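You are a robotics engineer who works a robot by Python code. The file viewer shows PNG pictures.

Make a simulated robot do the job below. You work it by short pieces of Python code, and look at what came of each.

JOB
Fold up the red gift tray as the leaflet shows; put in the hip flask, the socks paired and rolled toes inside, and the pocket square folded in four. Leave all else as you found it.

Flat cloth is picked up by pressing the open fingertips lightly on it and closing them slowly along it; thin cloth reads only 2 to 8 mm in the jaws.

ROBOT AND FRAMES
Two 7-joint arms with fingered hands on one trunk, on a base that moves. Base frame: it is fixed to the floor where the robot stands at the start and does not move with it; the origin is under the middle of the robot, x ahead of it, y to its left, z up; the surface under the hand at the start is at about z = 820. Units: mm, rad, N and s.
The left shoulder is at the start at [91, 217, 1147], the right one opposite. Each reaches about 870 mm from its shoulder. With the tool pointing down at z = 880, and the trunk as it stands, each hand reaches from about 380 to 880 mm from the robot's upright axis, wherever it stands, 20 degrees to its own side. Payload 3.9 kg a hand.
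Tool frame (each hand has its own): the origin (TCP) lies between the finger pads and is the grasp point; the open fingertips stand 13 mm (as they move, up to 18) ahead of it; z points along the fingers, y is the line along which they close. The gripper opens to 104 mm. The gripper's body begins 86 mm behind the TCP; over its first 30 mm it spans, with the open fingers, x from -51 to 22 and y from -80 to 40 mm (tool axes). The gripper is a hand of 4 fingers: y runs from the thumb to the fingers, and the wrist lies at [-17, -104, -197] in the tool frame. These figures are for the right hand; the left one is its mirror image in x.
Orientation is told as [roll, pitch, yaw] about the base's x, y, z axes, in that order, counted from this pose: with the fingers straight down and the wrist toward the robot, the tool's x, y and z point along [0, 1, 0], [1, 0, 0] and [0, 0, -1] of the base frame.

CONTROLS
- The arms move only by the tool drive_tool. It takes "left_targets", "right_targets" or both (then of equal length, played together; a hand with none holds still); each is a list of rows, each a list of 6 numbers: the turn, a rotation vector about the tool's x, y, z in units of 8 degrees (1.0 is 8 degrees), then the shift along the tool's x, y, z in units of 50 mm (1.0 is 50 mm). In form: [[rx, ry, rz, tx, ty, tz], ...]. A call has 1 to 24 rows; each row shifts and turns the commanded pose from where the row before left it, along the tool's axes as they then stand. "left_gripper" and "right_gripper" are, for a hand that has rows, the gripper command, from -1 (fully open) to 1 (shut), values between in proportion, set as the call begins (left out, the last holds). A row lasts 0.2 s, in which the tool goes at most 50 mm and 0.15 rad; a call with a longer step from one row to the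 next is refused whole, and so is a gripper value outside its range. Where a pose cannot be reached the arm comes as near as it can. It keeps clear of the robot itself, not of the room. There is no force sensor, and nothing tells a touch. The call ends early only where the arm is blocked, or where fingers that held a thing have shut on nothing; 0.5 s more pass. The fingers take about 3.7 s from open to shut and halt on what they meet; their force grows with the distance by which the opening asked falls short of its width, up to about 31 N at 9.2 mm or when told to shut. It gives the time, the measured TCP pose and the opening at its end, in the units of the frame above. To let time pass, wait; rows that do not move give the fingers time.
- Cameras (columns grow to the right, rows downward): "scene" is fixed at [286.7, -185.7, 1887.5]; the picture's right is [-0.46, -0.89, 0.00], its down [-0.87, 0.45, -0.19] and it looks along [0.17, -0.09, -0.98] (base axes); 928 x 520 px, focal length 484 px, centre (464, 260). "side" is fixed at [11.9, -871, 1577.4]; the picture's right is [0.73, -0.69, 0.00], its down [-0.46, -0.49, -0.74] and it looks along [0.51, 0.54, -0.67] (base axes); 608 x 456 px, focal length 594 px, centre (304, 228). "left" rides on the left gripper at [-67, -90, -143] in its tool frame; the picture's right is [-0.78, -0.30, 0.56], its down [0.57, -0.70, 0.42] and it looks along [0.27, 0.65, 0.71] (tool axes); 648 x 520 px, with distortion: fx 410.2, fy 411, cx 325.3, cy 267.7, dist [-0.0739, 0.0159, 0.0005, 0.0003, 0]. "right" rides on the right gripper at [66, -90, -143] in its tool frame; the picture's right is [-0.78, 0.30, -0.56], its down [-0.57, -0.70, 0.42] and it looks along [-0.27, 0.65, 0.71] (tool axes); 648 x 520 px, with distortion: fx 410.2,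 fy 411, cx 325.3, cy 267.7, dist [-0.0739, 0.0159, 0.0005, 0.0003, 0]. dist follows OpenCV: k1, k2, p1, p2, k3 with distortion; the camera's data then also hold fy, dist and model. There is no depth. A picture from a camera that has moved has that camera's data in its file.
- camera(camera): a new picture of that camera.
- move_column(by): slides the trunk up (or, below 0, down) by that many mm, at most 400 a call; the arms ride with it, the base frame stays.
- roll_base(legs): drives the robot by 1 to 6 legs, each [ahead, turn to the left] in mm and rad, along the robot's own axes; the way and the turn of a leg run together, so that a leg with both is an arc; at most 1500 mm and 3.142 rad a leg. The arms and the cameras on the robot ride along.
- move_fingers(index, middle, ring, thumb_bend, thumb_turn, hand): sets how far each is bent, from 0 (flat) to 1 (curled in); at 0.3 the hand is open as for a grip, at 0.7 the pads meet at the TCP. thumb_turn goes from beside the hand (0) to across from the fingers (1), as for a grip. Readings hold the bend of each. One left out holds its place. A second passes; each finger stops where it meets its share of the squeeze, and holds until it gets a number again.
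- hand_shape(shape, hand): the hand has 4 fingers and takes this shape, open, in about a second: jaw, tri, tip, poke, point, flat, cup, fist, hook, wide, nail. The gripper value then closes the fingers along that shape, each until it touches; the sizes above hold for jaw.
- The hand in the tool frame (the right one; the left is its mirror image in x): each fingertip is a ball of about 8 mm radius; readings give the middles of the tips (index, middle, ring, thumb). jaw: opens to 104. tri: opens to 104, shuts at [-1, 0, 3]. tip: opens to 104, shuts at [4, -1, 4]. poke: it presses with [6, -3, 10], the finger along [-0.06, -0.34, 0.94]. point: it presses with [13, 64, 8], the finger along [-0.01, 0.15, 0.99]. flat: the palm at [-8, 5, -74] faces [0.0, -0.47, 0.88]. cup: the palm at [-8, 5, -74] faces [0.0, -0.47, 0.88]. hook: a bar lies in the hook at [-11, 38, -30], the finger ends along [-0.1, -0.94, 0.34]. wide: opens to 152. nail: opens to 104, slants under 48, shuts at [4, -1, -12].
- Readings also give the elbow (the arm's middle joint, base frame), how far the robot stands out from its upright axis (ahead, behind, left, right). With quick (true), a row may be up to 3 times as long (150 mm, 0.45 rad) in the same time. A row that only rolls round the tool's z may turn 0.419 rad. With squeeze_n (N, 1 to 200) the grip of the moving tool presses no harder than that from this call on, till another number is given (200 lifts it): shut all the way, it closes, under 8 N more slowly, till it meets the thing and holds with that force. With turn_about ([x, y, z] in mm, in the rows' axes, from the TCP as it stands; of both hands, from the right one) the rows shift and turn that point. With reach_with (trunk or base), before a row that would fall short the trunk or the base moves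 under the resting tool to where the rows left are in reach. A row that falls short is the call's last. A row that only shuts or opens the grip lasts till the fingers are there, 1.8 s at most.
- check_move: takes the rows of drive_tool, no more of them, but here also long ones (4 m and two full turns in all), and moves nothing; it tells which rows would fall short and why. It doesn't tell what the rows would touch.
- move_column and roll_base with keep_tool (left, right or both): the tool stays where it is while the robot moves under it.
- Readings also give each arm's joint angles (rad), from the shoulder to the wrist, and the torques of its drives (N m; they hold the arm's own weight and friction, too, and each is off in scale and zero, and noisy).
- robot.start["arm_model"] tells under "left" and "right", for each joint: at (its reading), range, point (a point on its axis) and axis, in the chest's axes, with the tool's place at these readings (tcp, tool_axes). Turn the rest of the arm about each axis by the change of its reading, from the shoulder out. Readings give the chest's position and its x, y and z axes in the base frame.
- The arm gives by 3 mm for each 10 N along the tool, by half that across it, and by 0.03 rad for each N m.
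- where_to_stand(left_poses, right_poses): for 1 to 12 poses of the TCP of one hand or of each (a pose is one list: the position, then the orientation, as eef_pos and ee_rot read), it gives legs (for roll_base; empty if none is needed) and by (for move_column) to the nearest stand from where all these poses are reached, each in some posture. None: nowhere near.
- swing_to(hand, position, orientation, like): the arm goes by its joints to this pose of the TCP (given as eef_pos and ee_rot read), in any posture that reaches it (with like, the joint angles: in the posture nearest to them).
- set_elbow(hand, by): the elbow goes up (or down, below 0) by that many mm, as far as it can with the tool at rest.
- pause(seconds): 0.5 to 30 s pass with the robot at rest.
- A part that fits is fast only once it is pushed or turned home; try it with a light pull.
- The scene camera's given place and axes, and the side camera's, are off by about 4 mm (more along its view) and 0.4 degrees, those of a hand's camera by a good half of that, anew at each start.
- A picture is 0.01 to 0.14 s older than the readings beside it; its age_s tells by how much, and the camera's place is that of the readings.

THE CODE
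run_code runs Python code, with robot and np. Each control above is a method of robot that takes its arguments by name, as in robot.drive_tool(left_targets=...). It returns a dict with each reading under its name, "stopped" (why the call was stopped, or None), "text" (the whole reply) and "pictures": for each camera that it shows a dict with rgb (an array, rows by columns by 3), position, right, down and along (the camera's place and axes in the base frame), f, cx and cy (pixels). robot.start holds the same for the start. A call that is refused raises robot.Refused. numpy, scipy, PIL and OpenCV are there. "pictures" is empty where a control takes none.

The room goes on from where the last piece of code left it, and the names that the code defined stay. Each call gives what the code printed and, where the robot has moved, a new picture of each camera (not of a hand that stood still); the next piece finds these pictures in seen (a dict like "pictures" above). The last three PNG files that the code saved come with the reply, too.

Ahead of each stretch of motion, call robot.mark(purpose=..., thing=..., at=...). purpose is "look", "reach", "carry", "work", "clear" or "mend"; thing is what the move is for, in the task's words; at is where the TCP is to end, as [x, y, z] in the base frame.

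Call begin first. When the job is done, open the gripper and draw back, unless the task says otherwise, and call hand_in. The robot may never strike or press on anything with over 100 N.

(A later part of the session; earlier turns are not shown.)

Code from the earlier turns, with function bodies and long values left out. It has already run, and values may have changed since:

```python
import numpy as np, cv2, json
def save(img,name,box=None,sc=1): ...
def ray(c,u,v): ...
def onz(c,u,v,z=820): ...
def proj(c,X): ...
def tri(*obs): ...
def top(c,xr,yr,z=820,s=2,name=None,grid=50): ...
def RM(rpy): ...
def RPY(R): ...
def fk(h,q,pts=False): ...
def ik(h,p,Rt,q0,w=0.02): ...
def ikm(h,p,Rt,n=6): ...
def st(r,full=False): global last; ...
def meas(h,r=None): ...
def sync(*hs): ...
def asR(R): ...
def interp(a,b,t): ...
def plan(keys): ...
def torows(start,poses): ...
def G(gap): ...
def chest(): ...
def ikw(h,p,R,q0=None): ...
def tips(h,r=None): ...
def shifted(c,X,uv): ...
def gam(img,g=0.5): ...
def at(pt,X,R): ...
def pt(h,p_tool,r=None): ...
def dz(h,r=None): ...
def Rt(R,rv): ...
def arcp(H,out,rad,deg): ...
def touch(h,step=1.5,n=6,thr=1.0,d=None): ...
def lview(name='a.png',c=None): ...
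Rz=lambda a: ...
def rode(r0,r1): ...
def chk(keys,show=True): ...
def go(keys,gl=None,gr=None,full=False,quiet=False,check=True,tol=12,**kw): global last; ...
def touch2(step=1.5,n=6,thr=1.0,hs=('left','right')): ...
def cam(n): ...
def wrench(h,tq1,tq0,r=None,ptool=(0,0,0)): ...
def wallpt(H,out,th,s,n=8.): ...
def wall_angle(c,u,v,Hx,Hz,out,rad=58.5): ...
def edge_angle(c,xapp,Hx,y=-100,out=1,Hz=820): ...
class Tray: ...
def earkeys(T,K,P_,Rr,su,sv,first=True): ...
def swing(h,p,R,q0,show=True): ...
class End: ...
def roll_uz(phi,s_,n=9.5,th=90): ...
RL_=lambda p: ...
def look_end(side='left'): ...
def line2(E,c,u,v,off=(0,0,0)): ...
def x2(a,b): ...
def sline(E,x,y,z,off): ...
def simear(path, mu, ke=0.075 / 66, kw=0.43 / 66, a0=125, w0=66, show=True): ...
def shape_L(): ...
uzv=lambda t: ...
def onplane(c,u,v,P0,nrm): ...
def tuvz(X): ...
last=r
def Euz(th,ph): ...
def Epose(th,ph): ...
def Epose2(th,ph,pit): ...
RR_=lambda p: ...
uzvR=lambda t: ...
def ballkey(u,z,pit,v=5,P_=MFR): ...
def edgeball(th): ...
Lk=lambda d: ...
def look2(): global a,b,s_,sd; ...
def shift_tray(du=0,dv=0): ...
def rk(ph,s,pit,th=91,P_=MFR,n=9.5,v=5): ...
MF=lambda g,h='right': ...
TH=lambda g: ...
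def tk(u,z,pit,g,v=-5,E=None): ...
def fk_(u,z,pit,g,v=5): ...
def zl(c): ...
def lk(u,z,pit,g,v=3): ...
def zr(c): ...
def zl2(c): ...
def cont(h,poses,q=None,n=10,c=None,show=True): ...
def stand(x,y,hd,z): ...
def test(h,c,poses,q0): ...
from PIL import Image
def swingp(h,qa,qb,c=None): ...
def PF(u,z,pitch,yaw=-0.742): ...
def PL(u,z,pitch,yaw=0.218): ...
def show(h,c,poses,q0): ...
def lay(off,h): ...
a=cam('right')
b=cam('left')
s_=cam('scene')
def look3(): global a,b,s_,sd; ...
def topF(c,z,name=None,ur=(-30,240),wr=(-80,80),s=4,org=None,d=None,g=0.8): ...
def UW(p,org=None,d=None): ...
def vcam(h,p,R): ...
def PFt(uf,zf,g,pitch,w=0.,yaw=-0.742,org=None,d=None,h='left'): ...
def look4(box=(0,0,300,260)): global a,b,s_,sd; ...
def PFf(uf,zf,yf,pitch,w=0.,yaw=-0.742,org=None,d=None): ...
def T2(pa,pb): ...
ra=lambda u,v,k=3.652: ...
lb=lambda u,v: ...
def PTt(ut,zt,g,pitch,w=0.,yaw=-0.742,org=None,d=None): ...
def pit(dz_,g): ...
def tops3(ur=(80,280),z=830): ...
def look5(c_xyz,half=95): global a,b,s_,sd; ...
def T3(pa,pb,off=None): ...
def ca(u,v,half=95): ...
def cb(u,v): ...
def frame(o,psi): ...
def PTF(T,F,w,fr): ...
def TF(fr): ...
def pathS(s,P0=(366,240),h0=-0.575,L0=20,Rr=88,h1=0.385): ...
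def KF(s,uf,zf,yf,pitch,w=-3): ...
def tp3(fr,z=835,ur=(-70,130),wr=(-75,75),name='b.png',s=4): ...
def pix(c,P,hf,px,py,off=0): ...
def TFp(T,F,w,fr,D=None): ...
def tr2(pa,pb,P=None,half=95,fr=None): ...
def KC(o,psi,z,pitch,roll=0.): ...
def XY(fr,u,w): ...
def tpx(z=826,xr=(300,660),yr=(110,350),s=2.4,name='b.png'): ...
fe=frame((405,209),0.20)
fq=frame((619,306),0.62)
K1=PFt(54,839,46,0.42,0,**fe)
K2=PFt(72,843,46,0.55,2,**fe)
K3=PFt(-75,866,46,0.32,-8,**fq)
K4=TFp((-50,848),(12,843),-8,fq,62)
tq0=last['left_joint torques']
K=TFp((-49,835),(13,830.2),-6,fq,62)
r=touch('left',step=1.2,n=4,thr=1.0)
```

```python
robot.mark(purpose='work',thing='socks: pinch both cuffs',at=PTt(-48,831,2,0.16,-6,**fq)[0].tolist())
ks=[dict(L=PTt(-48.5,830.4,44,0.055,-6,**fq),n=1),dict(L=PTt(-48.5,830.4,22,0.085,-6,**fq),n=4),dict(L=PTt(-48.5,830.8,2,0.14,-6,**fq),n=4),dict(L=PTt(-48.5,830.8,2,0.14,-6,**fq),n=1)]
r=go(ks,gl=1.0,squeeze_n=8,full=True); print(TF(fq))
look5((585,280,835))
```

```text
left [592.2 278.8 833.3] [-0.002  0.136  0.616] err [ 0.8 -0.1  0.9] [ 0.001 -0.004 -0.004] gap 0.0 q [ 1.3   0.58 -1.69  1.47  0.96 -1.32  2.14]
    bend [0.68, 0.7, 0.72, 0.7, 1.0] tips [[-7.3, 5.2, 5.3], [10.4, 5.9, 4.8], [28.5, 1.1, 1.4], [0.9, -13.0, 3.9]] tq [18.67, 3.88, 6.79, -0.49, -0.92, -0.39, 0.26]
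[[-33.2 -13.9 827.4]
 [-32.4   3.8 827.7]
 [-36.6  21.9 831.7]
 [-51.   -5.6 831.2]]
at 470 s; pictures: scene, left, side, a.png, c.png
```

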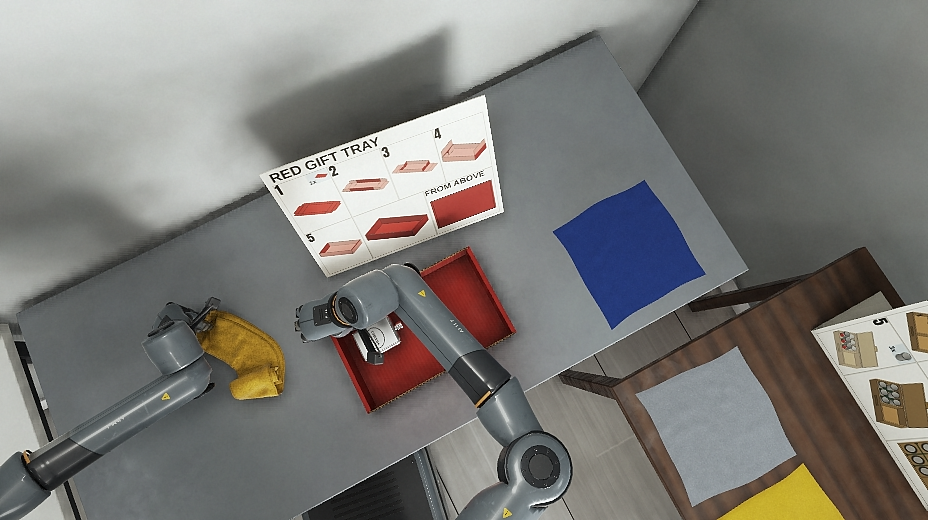

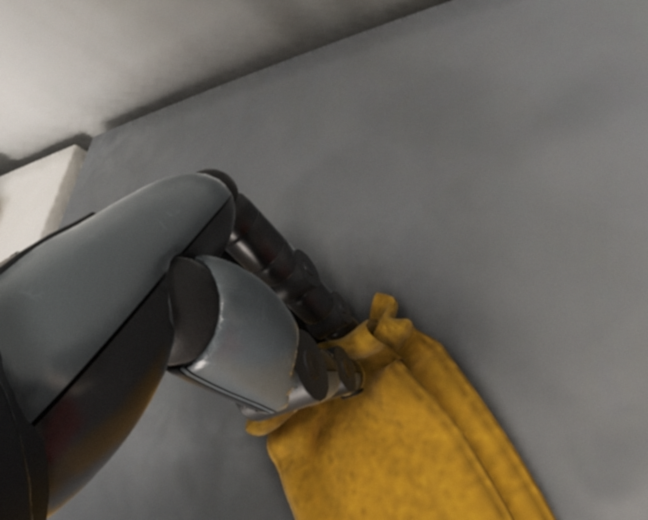

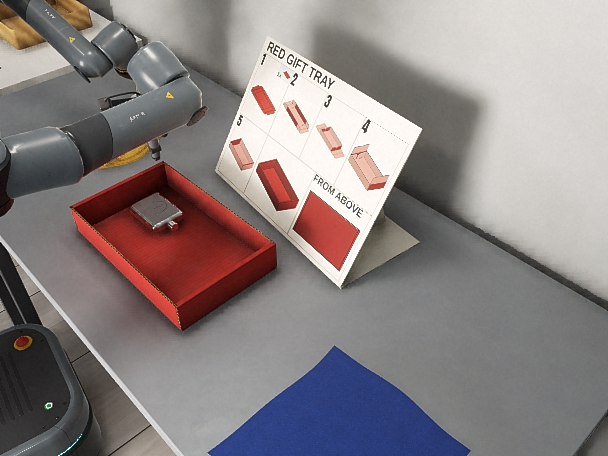

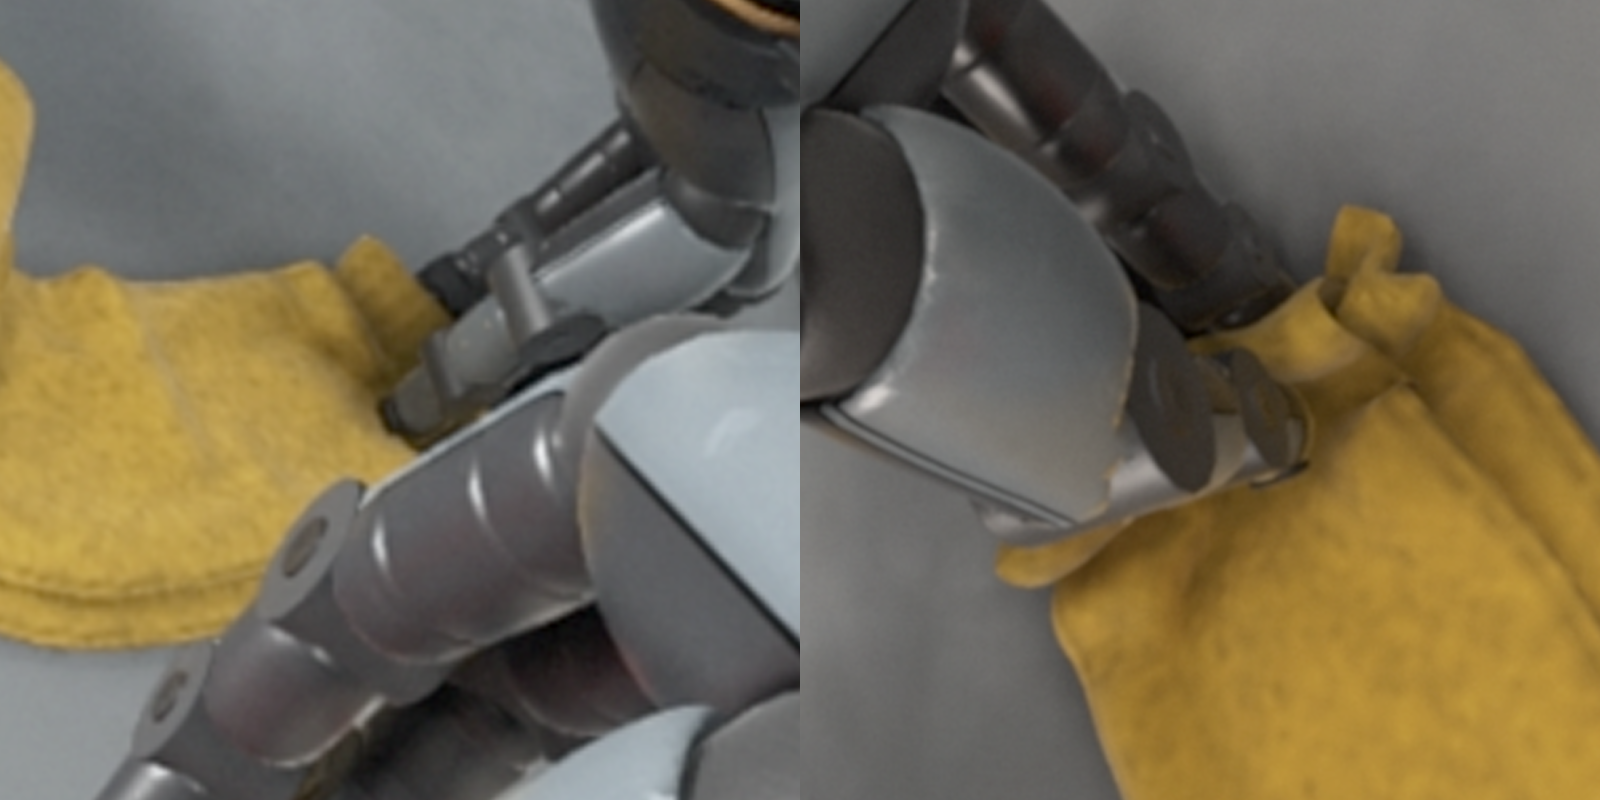

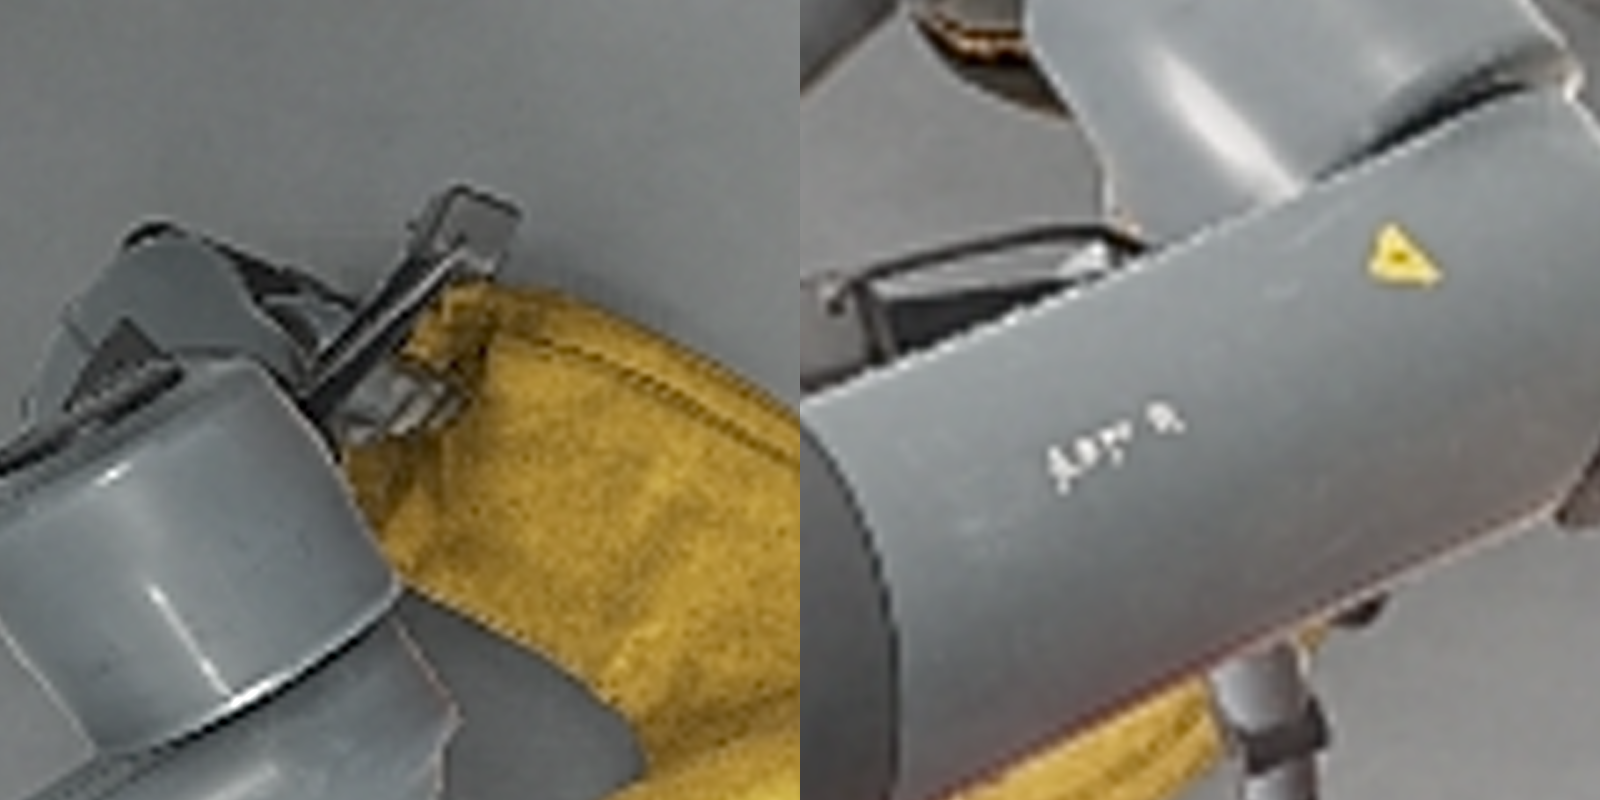

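```python
ff=frame((460,207),0.15)
pc=meas('left')[0]+meas('left')[1]@np.array([0,-3.5,4.5]); print(UW(pc,ff['org'],ff['d']))
def arcK(th,rho,t,pitch,c=(0,829)):
    th=np.radians(th); al=0.47
    yaw=0.15+np.arctan(np.tan(al)*np.cos(th)); roll=-0.75*np.arcsin(np.sin(al)*np.sin(th))
    o=XY(ff,c[0]+rho*np.cos(th),t)
    return at((0,-3.5,4.5),np.array([o[0],o[1],c[1]+rho*np.sin(th)]),RM([roll,pitch,yaw]))
arc=[arcK(10,136,49,0.22),arcK(24,135,49,0.34),arcK(42,135,48,0.34),arcK(60,136,48,0.26),arcK(78,137,48,0.12),arcK(96,137,48,-0.03),arcK(112,137,48,-0.16),arcK(128,135,48,-0.28),arcK(143,130,48,-0.36),arcK(156,125,48,-0.4)]
print([k[0].round() for k in arc])
print(chk([dict(L=k,v=25) for k in arc]))
robot.mark(purpose='work',thing='socks: wrap the legs over the roll',at=arc[-1][0].tolist())
r=go([dict(L=k,v=25) for k in arc[:4]])
look5((490,235,880),half=150)
```

```text
[137.8  49.4 829.3]
[array([589., 278., 856.]), array([578., 277., 887.]), array([556., 273., 922.]), array([524., 268., 950.]), array([484., 261., 967.]), array([442., 254., 970.]), array([405., 248., 961.]), array([373., 243., 941.]), array([352., 239., 913.]), array([342., 238., 885.])]
19 rows; ok
True
left [524.  268.4 950. ] [-0.306  0.255  0.393] err [ 0.3  0.8 -0. ] [-0.001 -0.006 -0.005] gap 0.0 q [ 1.32  1.01 -1.54  2.08  0.9  -1.19  2.22]
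at 472 s; pictures: scene, left, side, a.png, c.png
```

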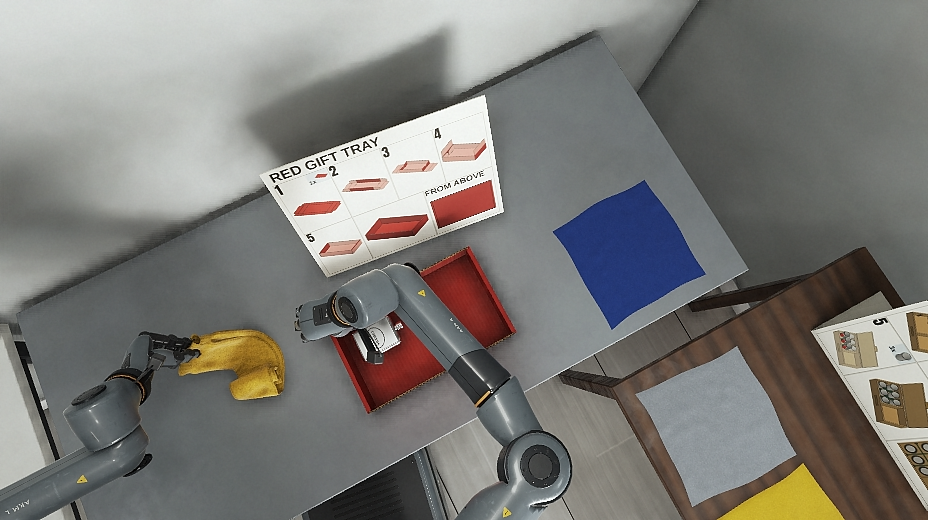

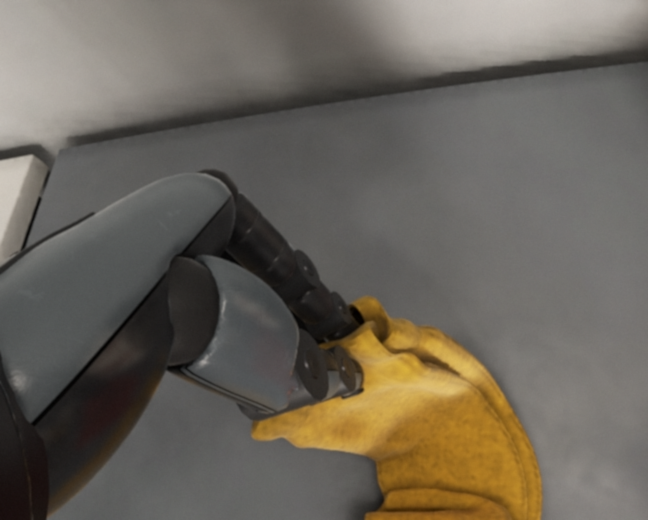

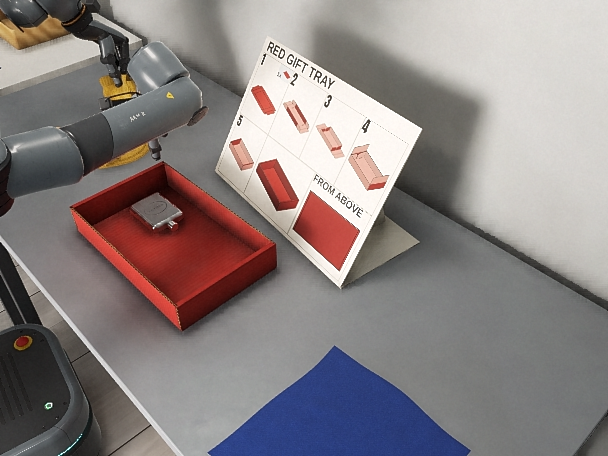

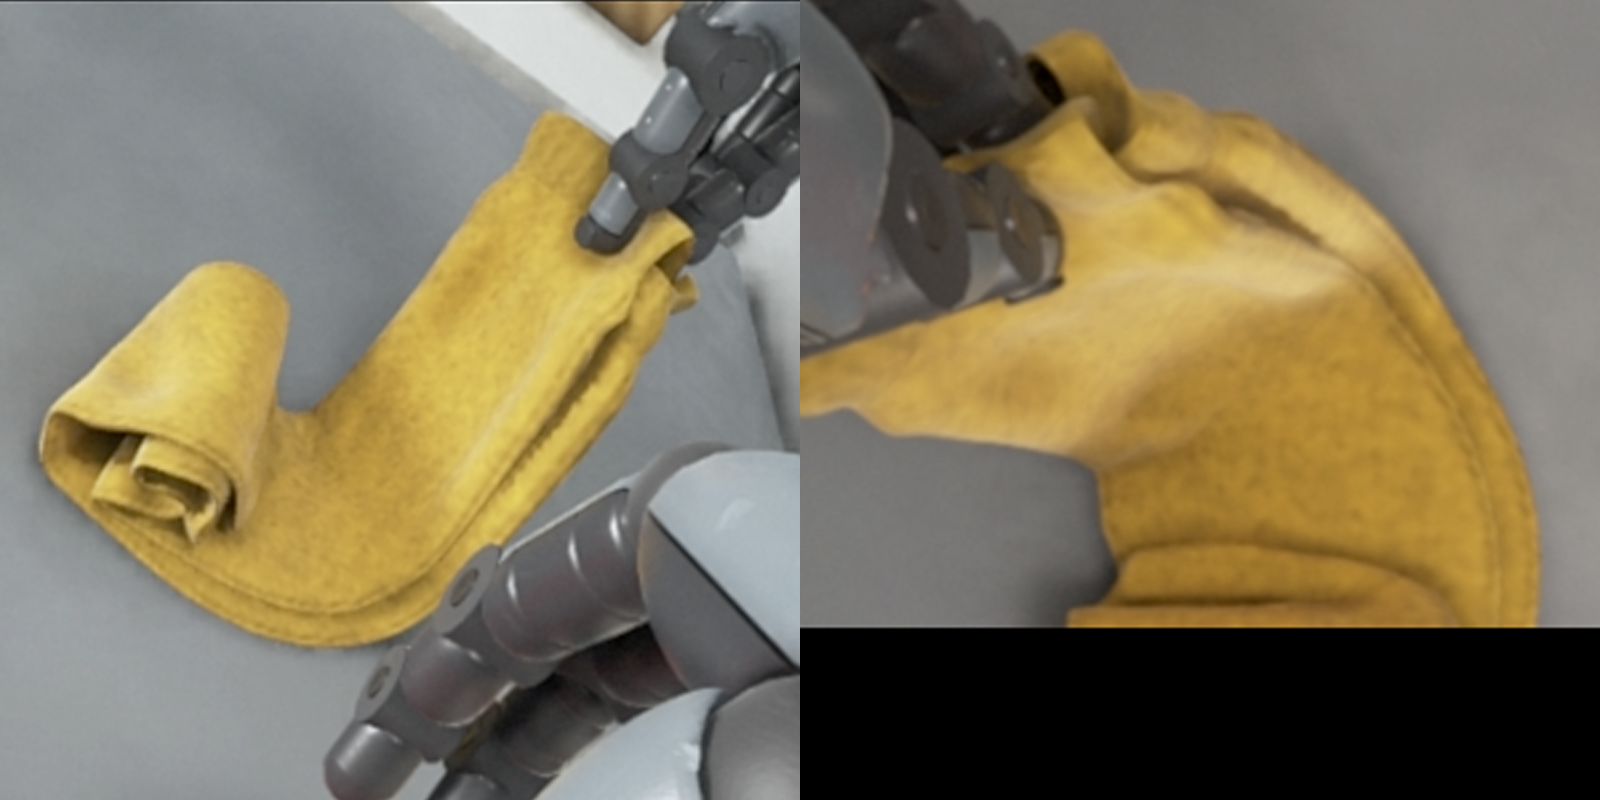

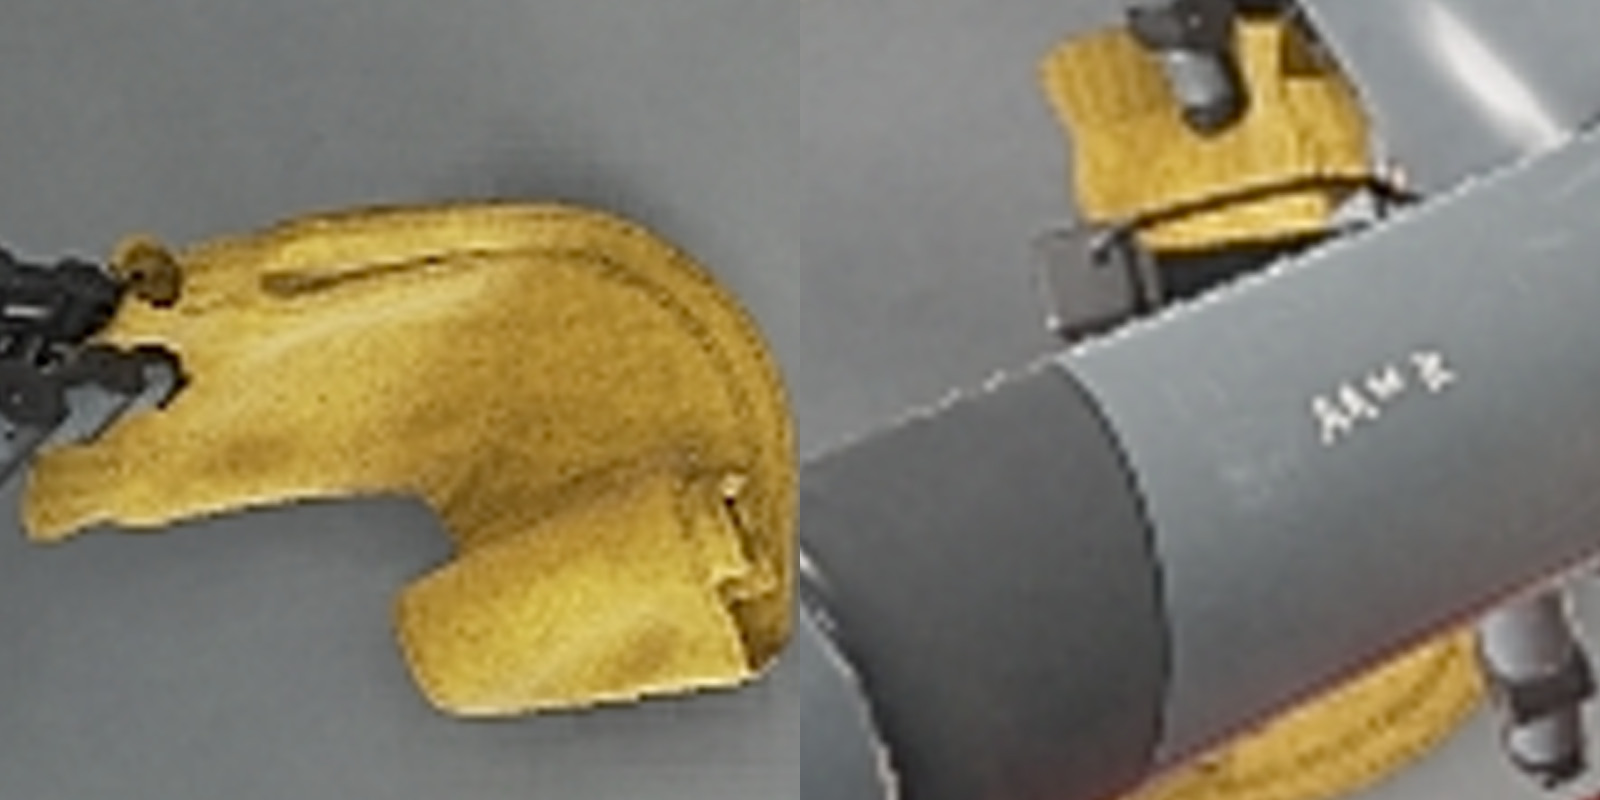

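```python
im=gam(b['rgb'],0.7)[400:520,330:560]
Image.fromarray(cv2.resize(im,None,fx=6,fy=6,interpolation=cv2.INTER_CUBIC)).save('a.png')
tpx(z=829,xr=(380,520),yr=(140,300),s=3.7)
u,v=proj(a,np.array([440,215,840.])); u=int(u); v=int(v)
Image.fromarray(cv2.resize(gam(a['rgb'],0.8)[v-50:v+45,u-50:u+50],None,fx=9,fy=9,interpolation=cv2.INTER_CUBIC)).save('c.png')
```

```text
at 472 s; pictures: a.png, b.png, c.png
```

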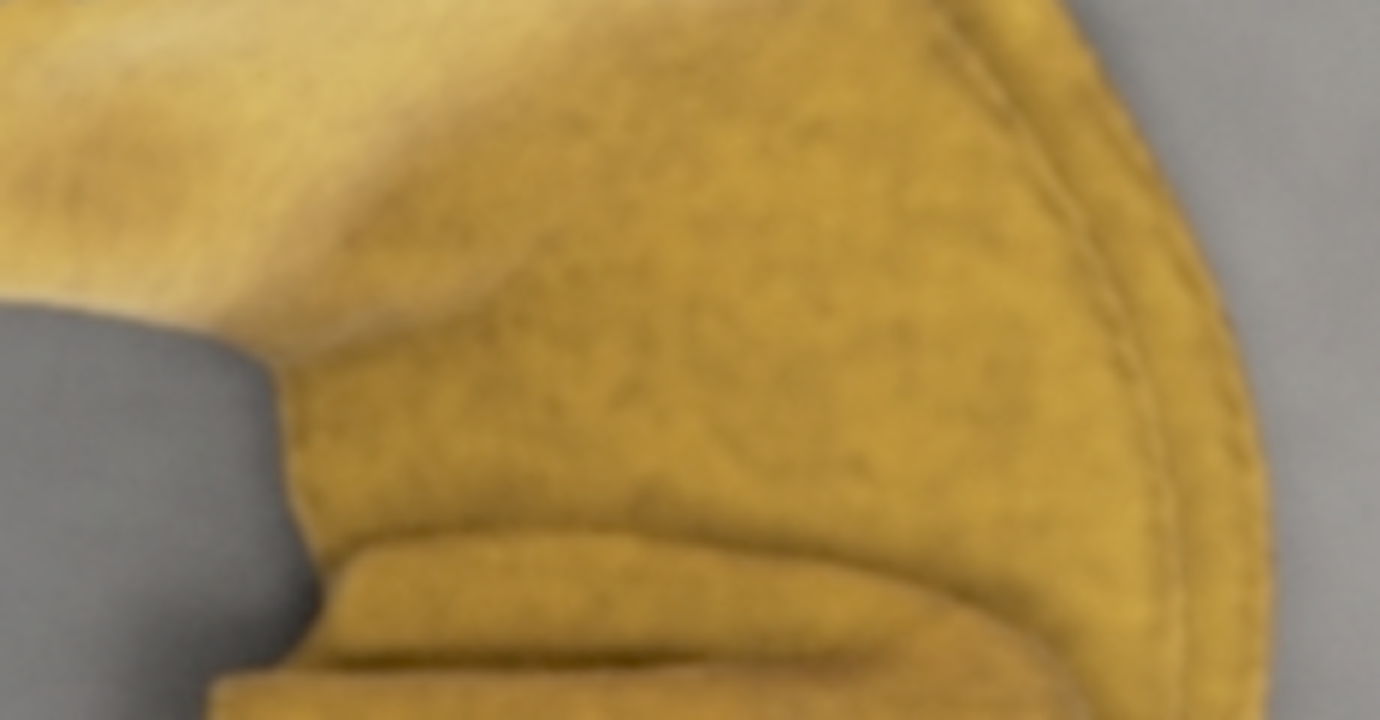

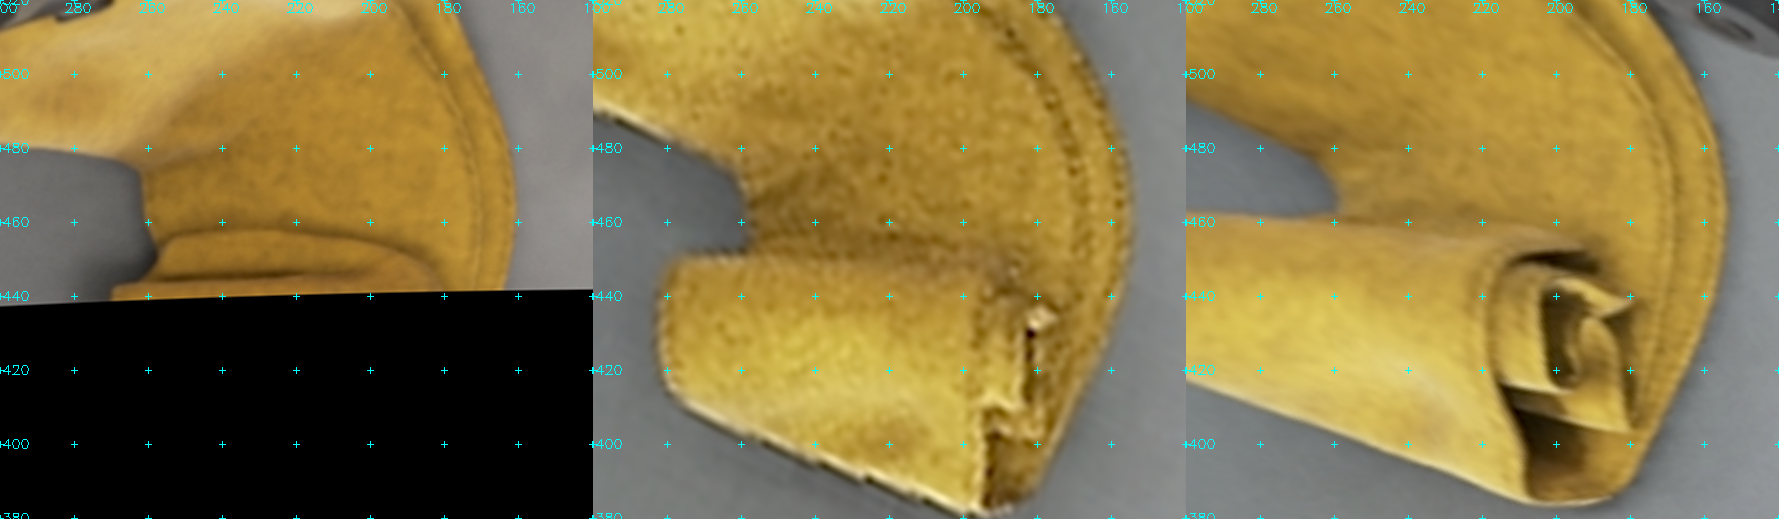

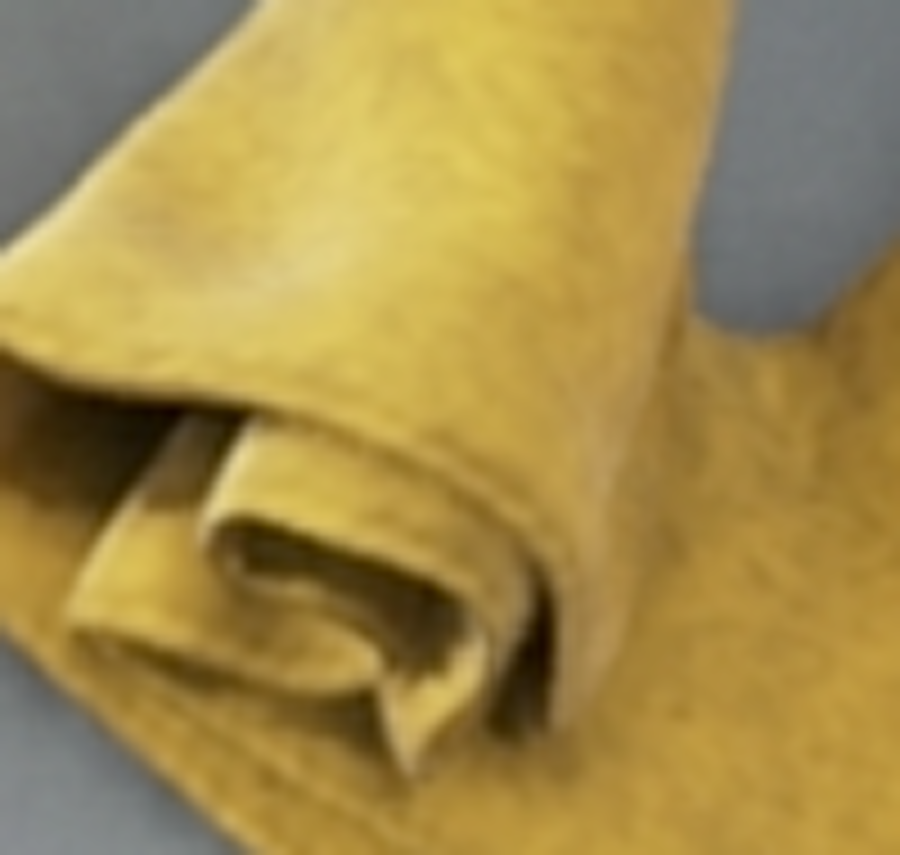

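```python
r=go([dict(L=k,v=25) for k in arc[4:9]])
look5((420,228,858),half=125)
Image.fromarray(np.hstack([gam(b['rgb'],0.75),gam(a['rgb'],0.75)])).save('b.png')
```

```text
left [351.4 240.1 911.7] [-0.206 -0.363 -0.243] err [-0.7  0.7 -0.9] [ 0.    -0.003 -0.007] gap 0.0 q [ 1.14  0.88 -2.01  2.39 -0.32 -1.46  2.23]
at 475 s; pictures: scene, left, side, a.png, c.png, b.png
```

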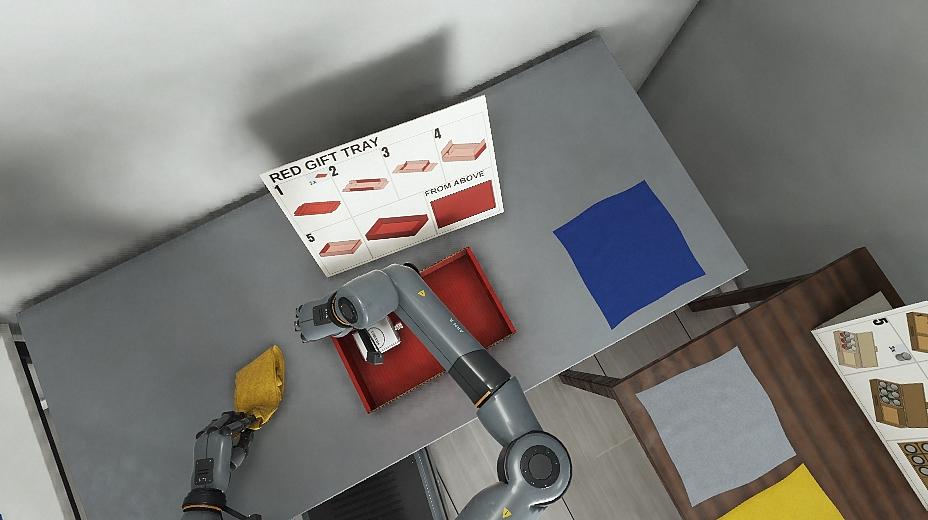

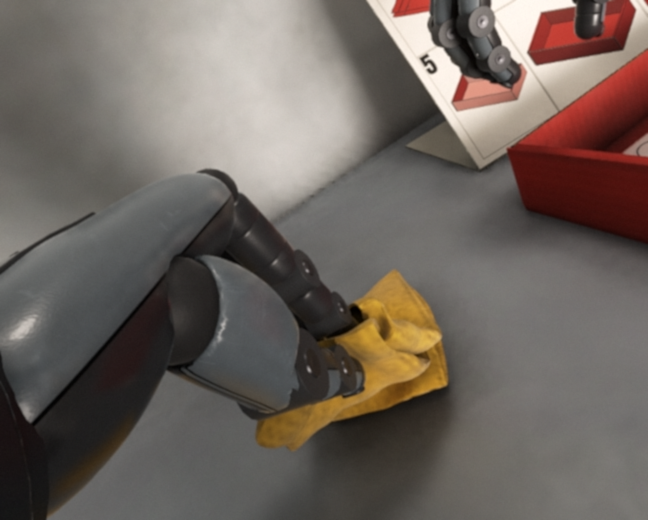

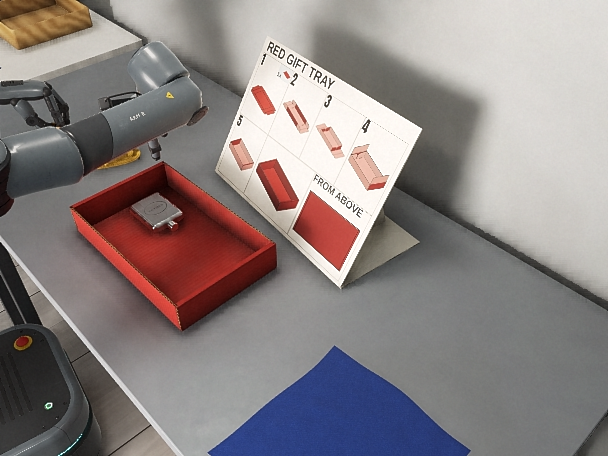

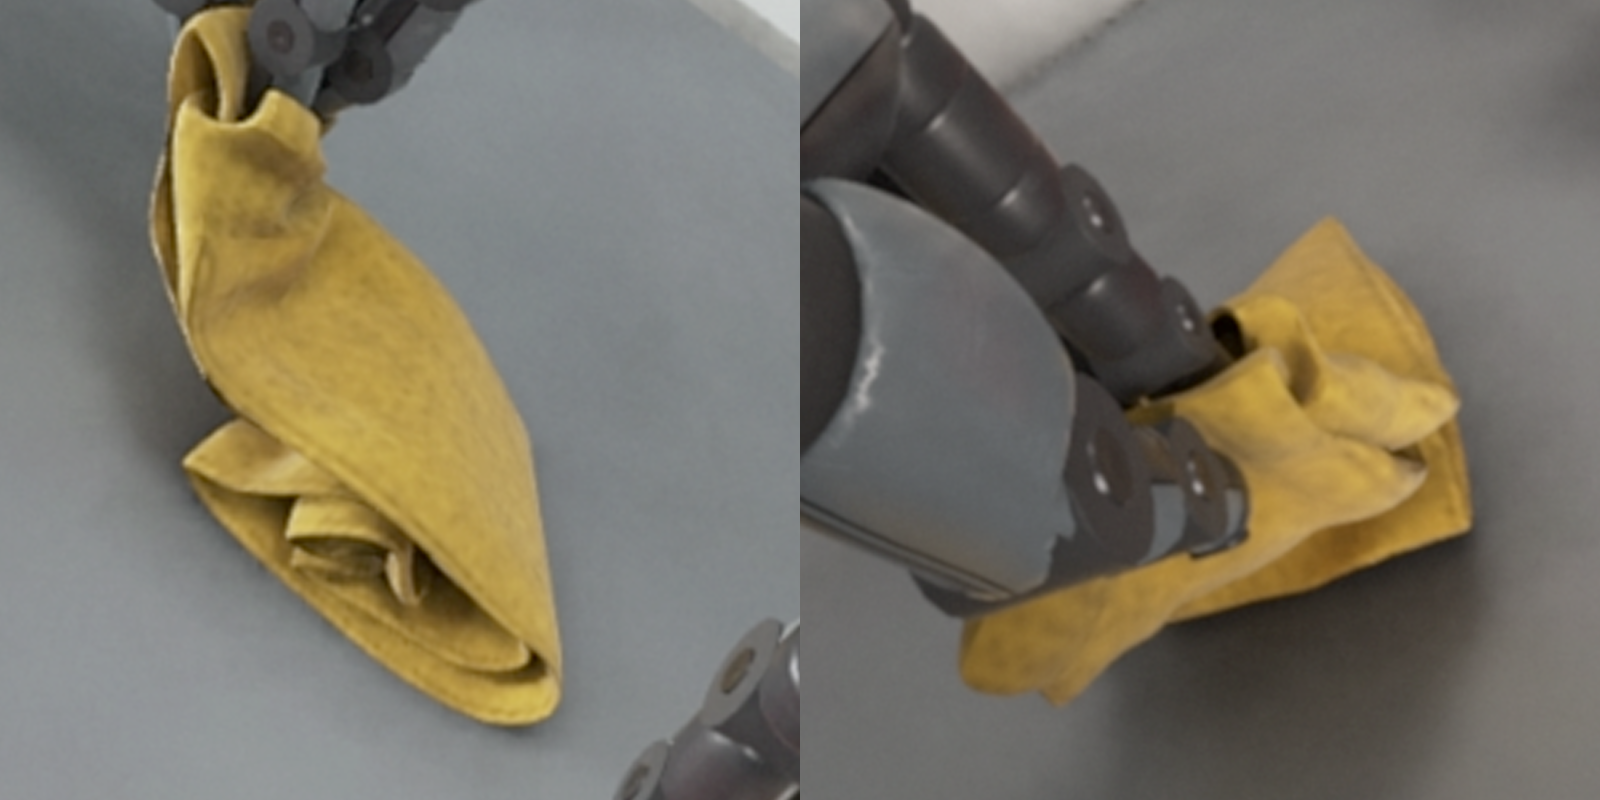

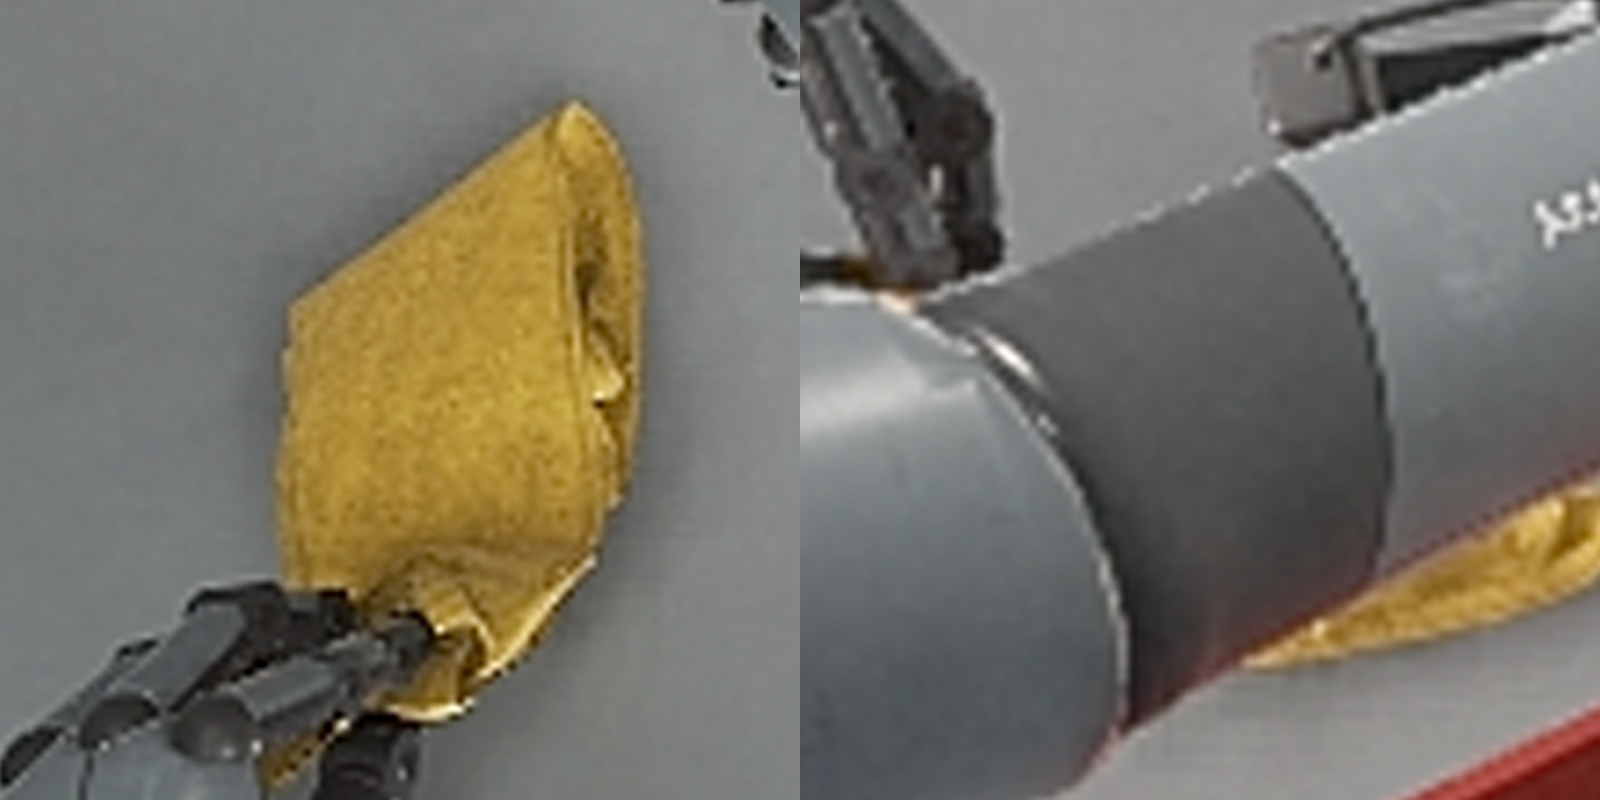

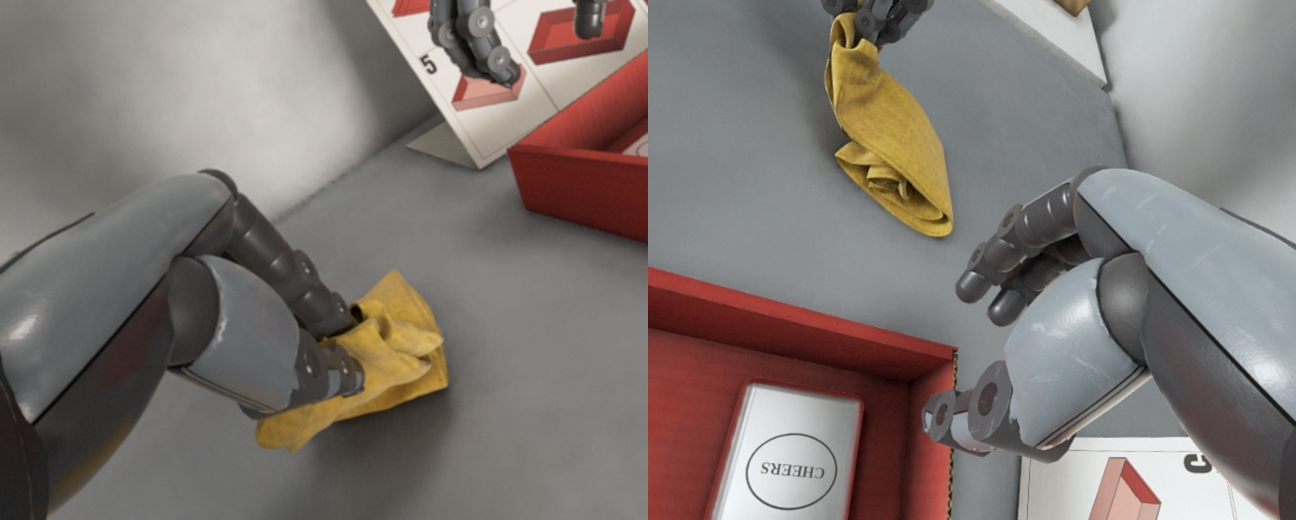

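```python
tpx(z=835,xr=(320,520),yr=(130,310),s=3.3)
```

```text
at 475 s; pictures: b.png
```

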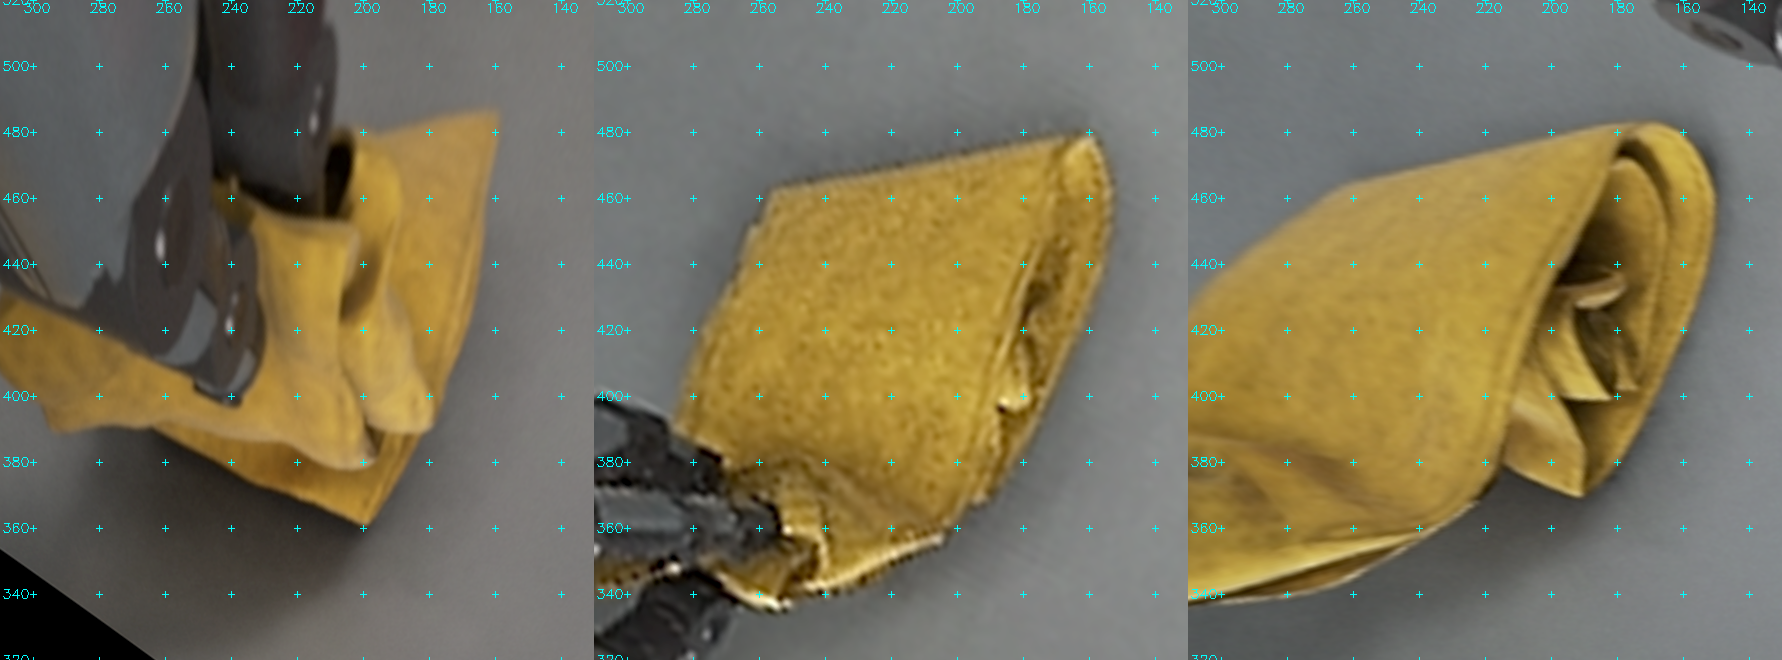

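```python
def PK(x,y,z,rpy): return at((0,-3.5,4.5),np.array([x,y,z],float),RM(rpy))
ks=[dict(L=PK(336,240,888,[-0.12,-0.42,-0.3]),v=20),dict(L=PK(320,243,868,[-0.04,-0.45,-0.33]),v=15)]
robot.mark(purpose='work',thing='socks: wrap the legs over the roll',at=ks[-1]['L'][0].tolist())
r=go(ks)
look5((400,228,850),half=125)
tpx(z=835,xr=(290,500),yr=(130,310),s=3.3)
```

```text
left [321.9 243.3 871.9] [-0.038 -0.455 -0.335] err [ 0.7  0.5 -1.7] [ 0.    -0.005 -0.004] gap 0.0 q [ 1.06  0.7  -2.12  2.27 -0.44 -1.66  2.16]
at 476 s; pictures: scene, left, side, a.png, c.png, b.png
```

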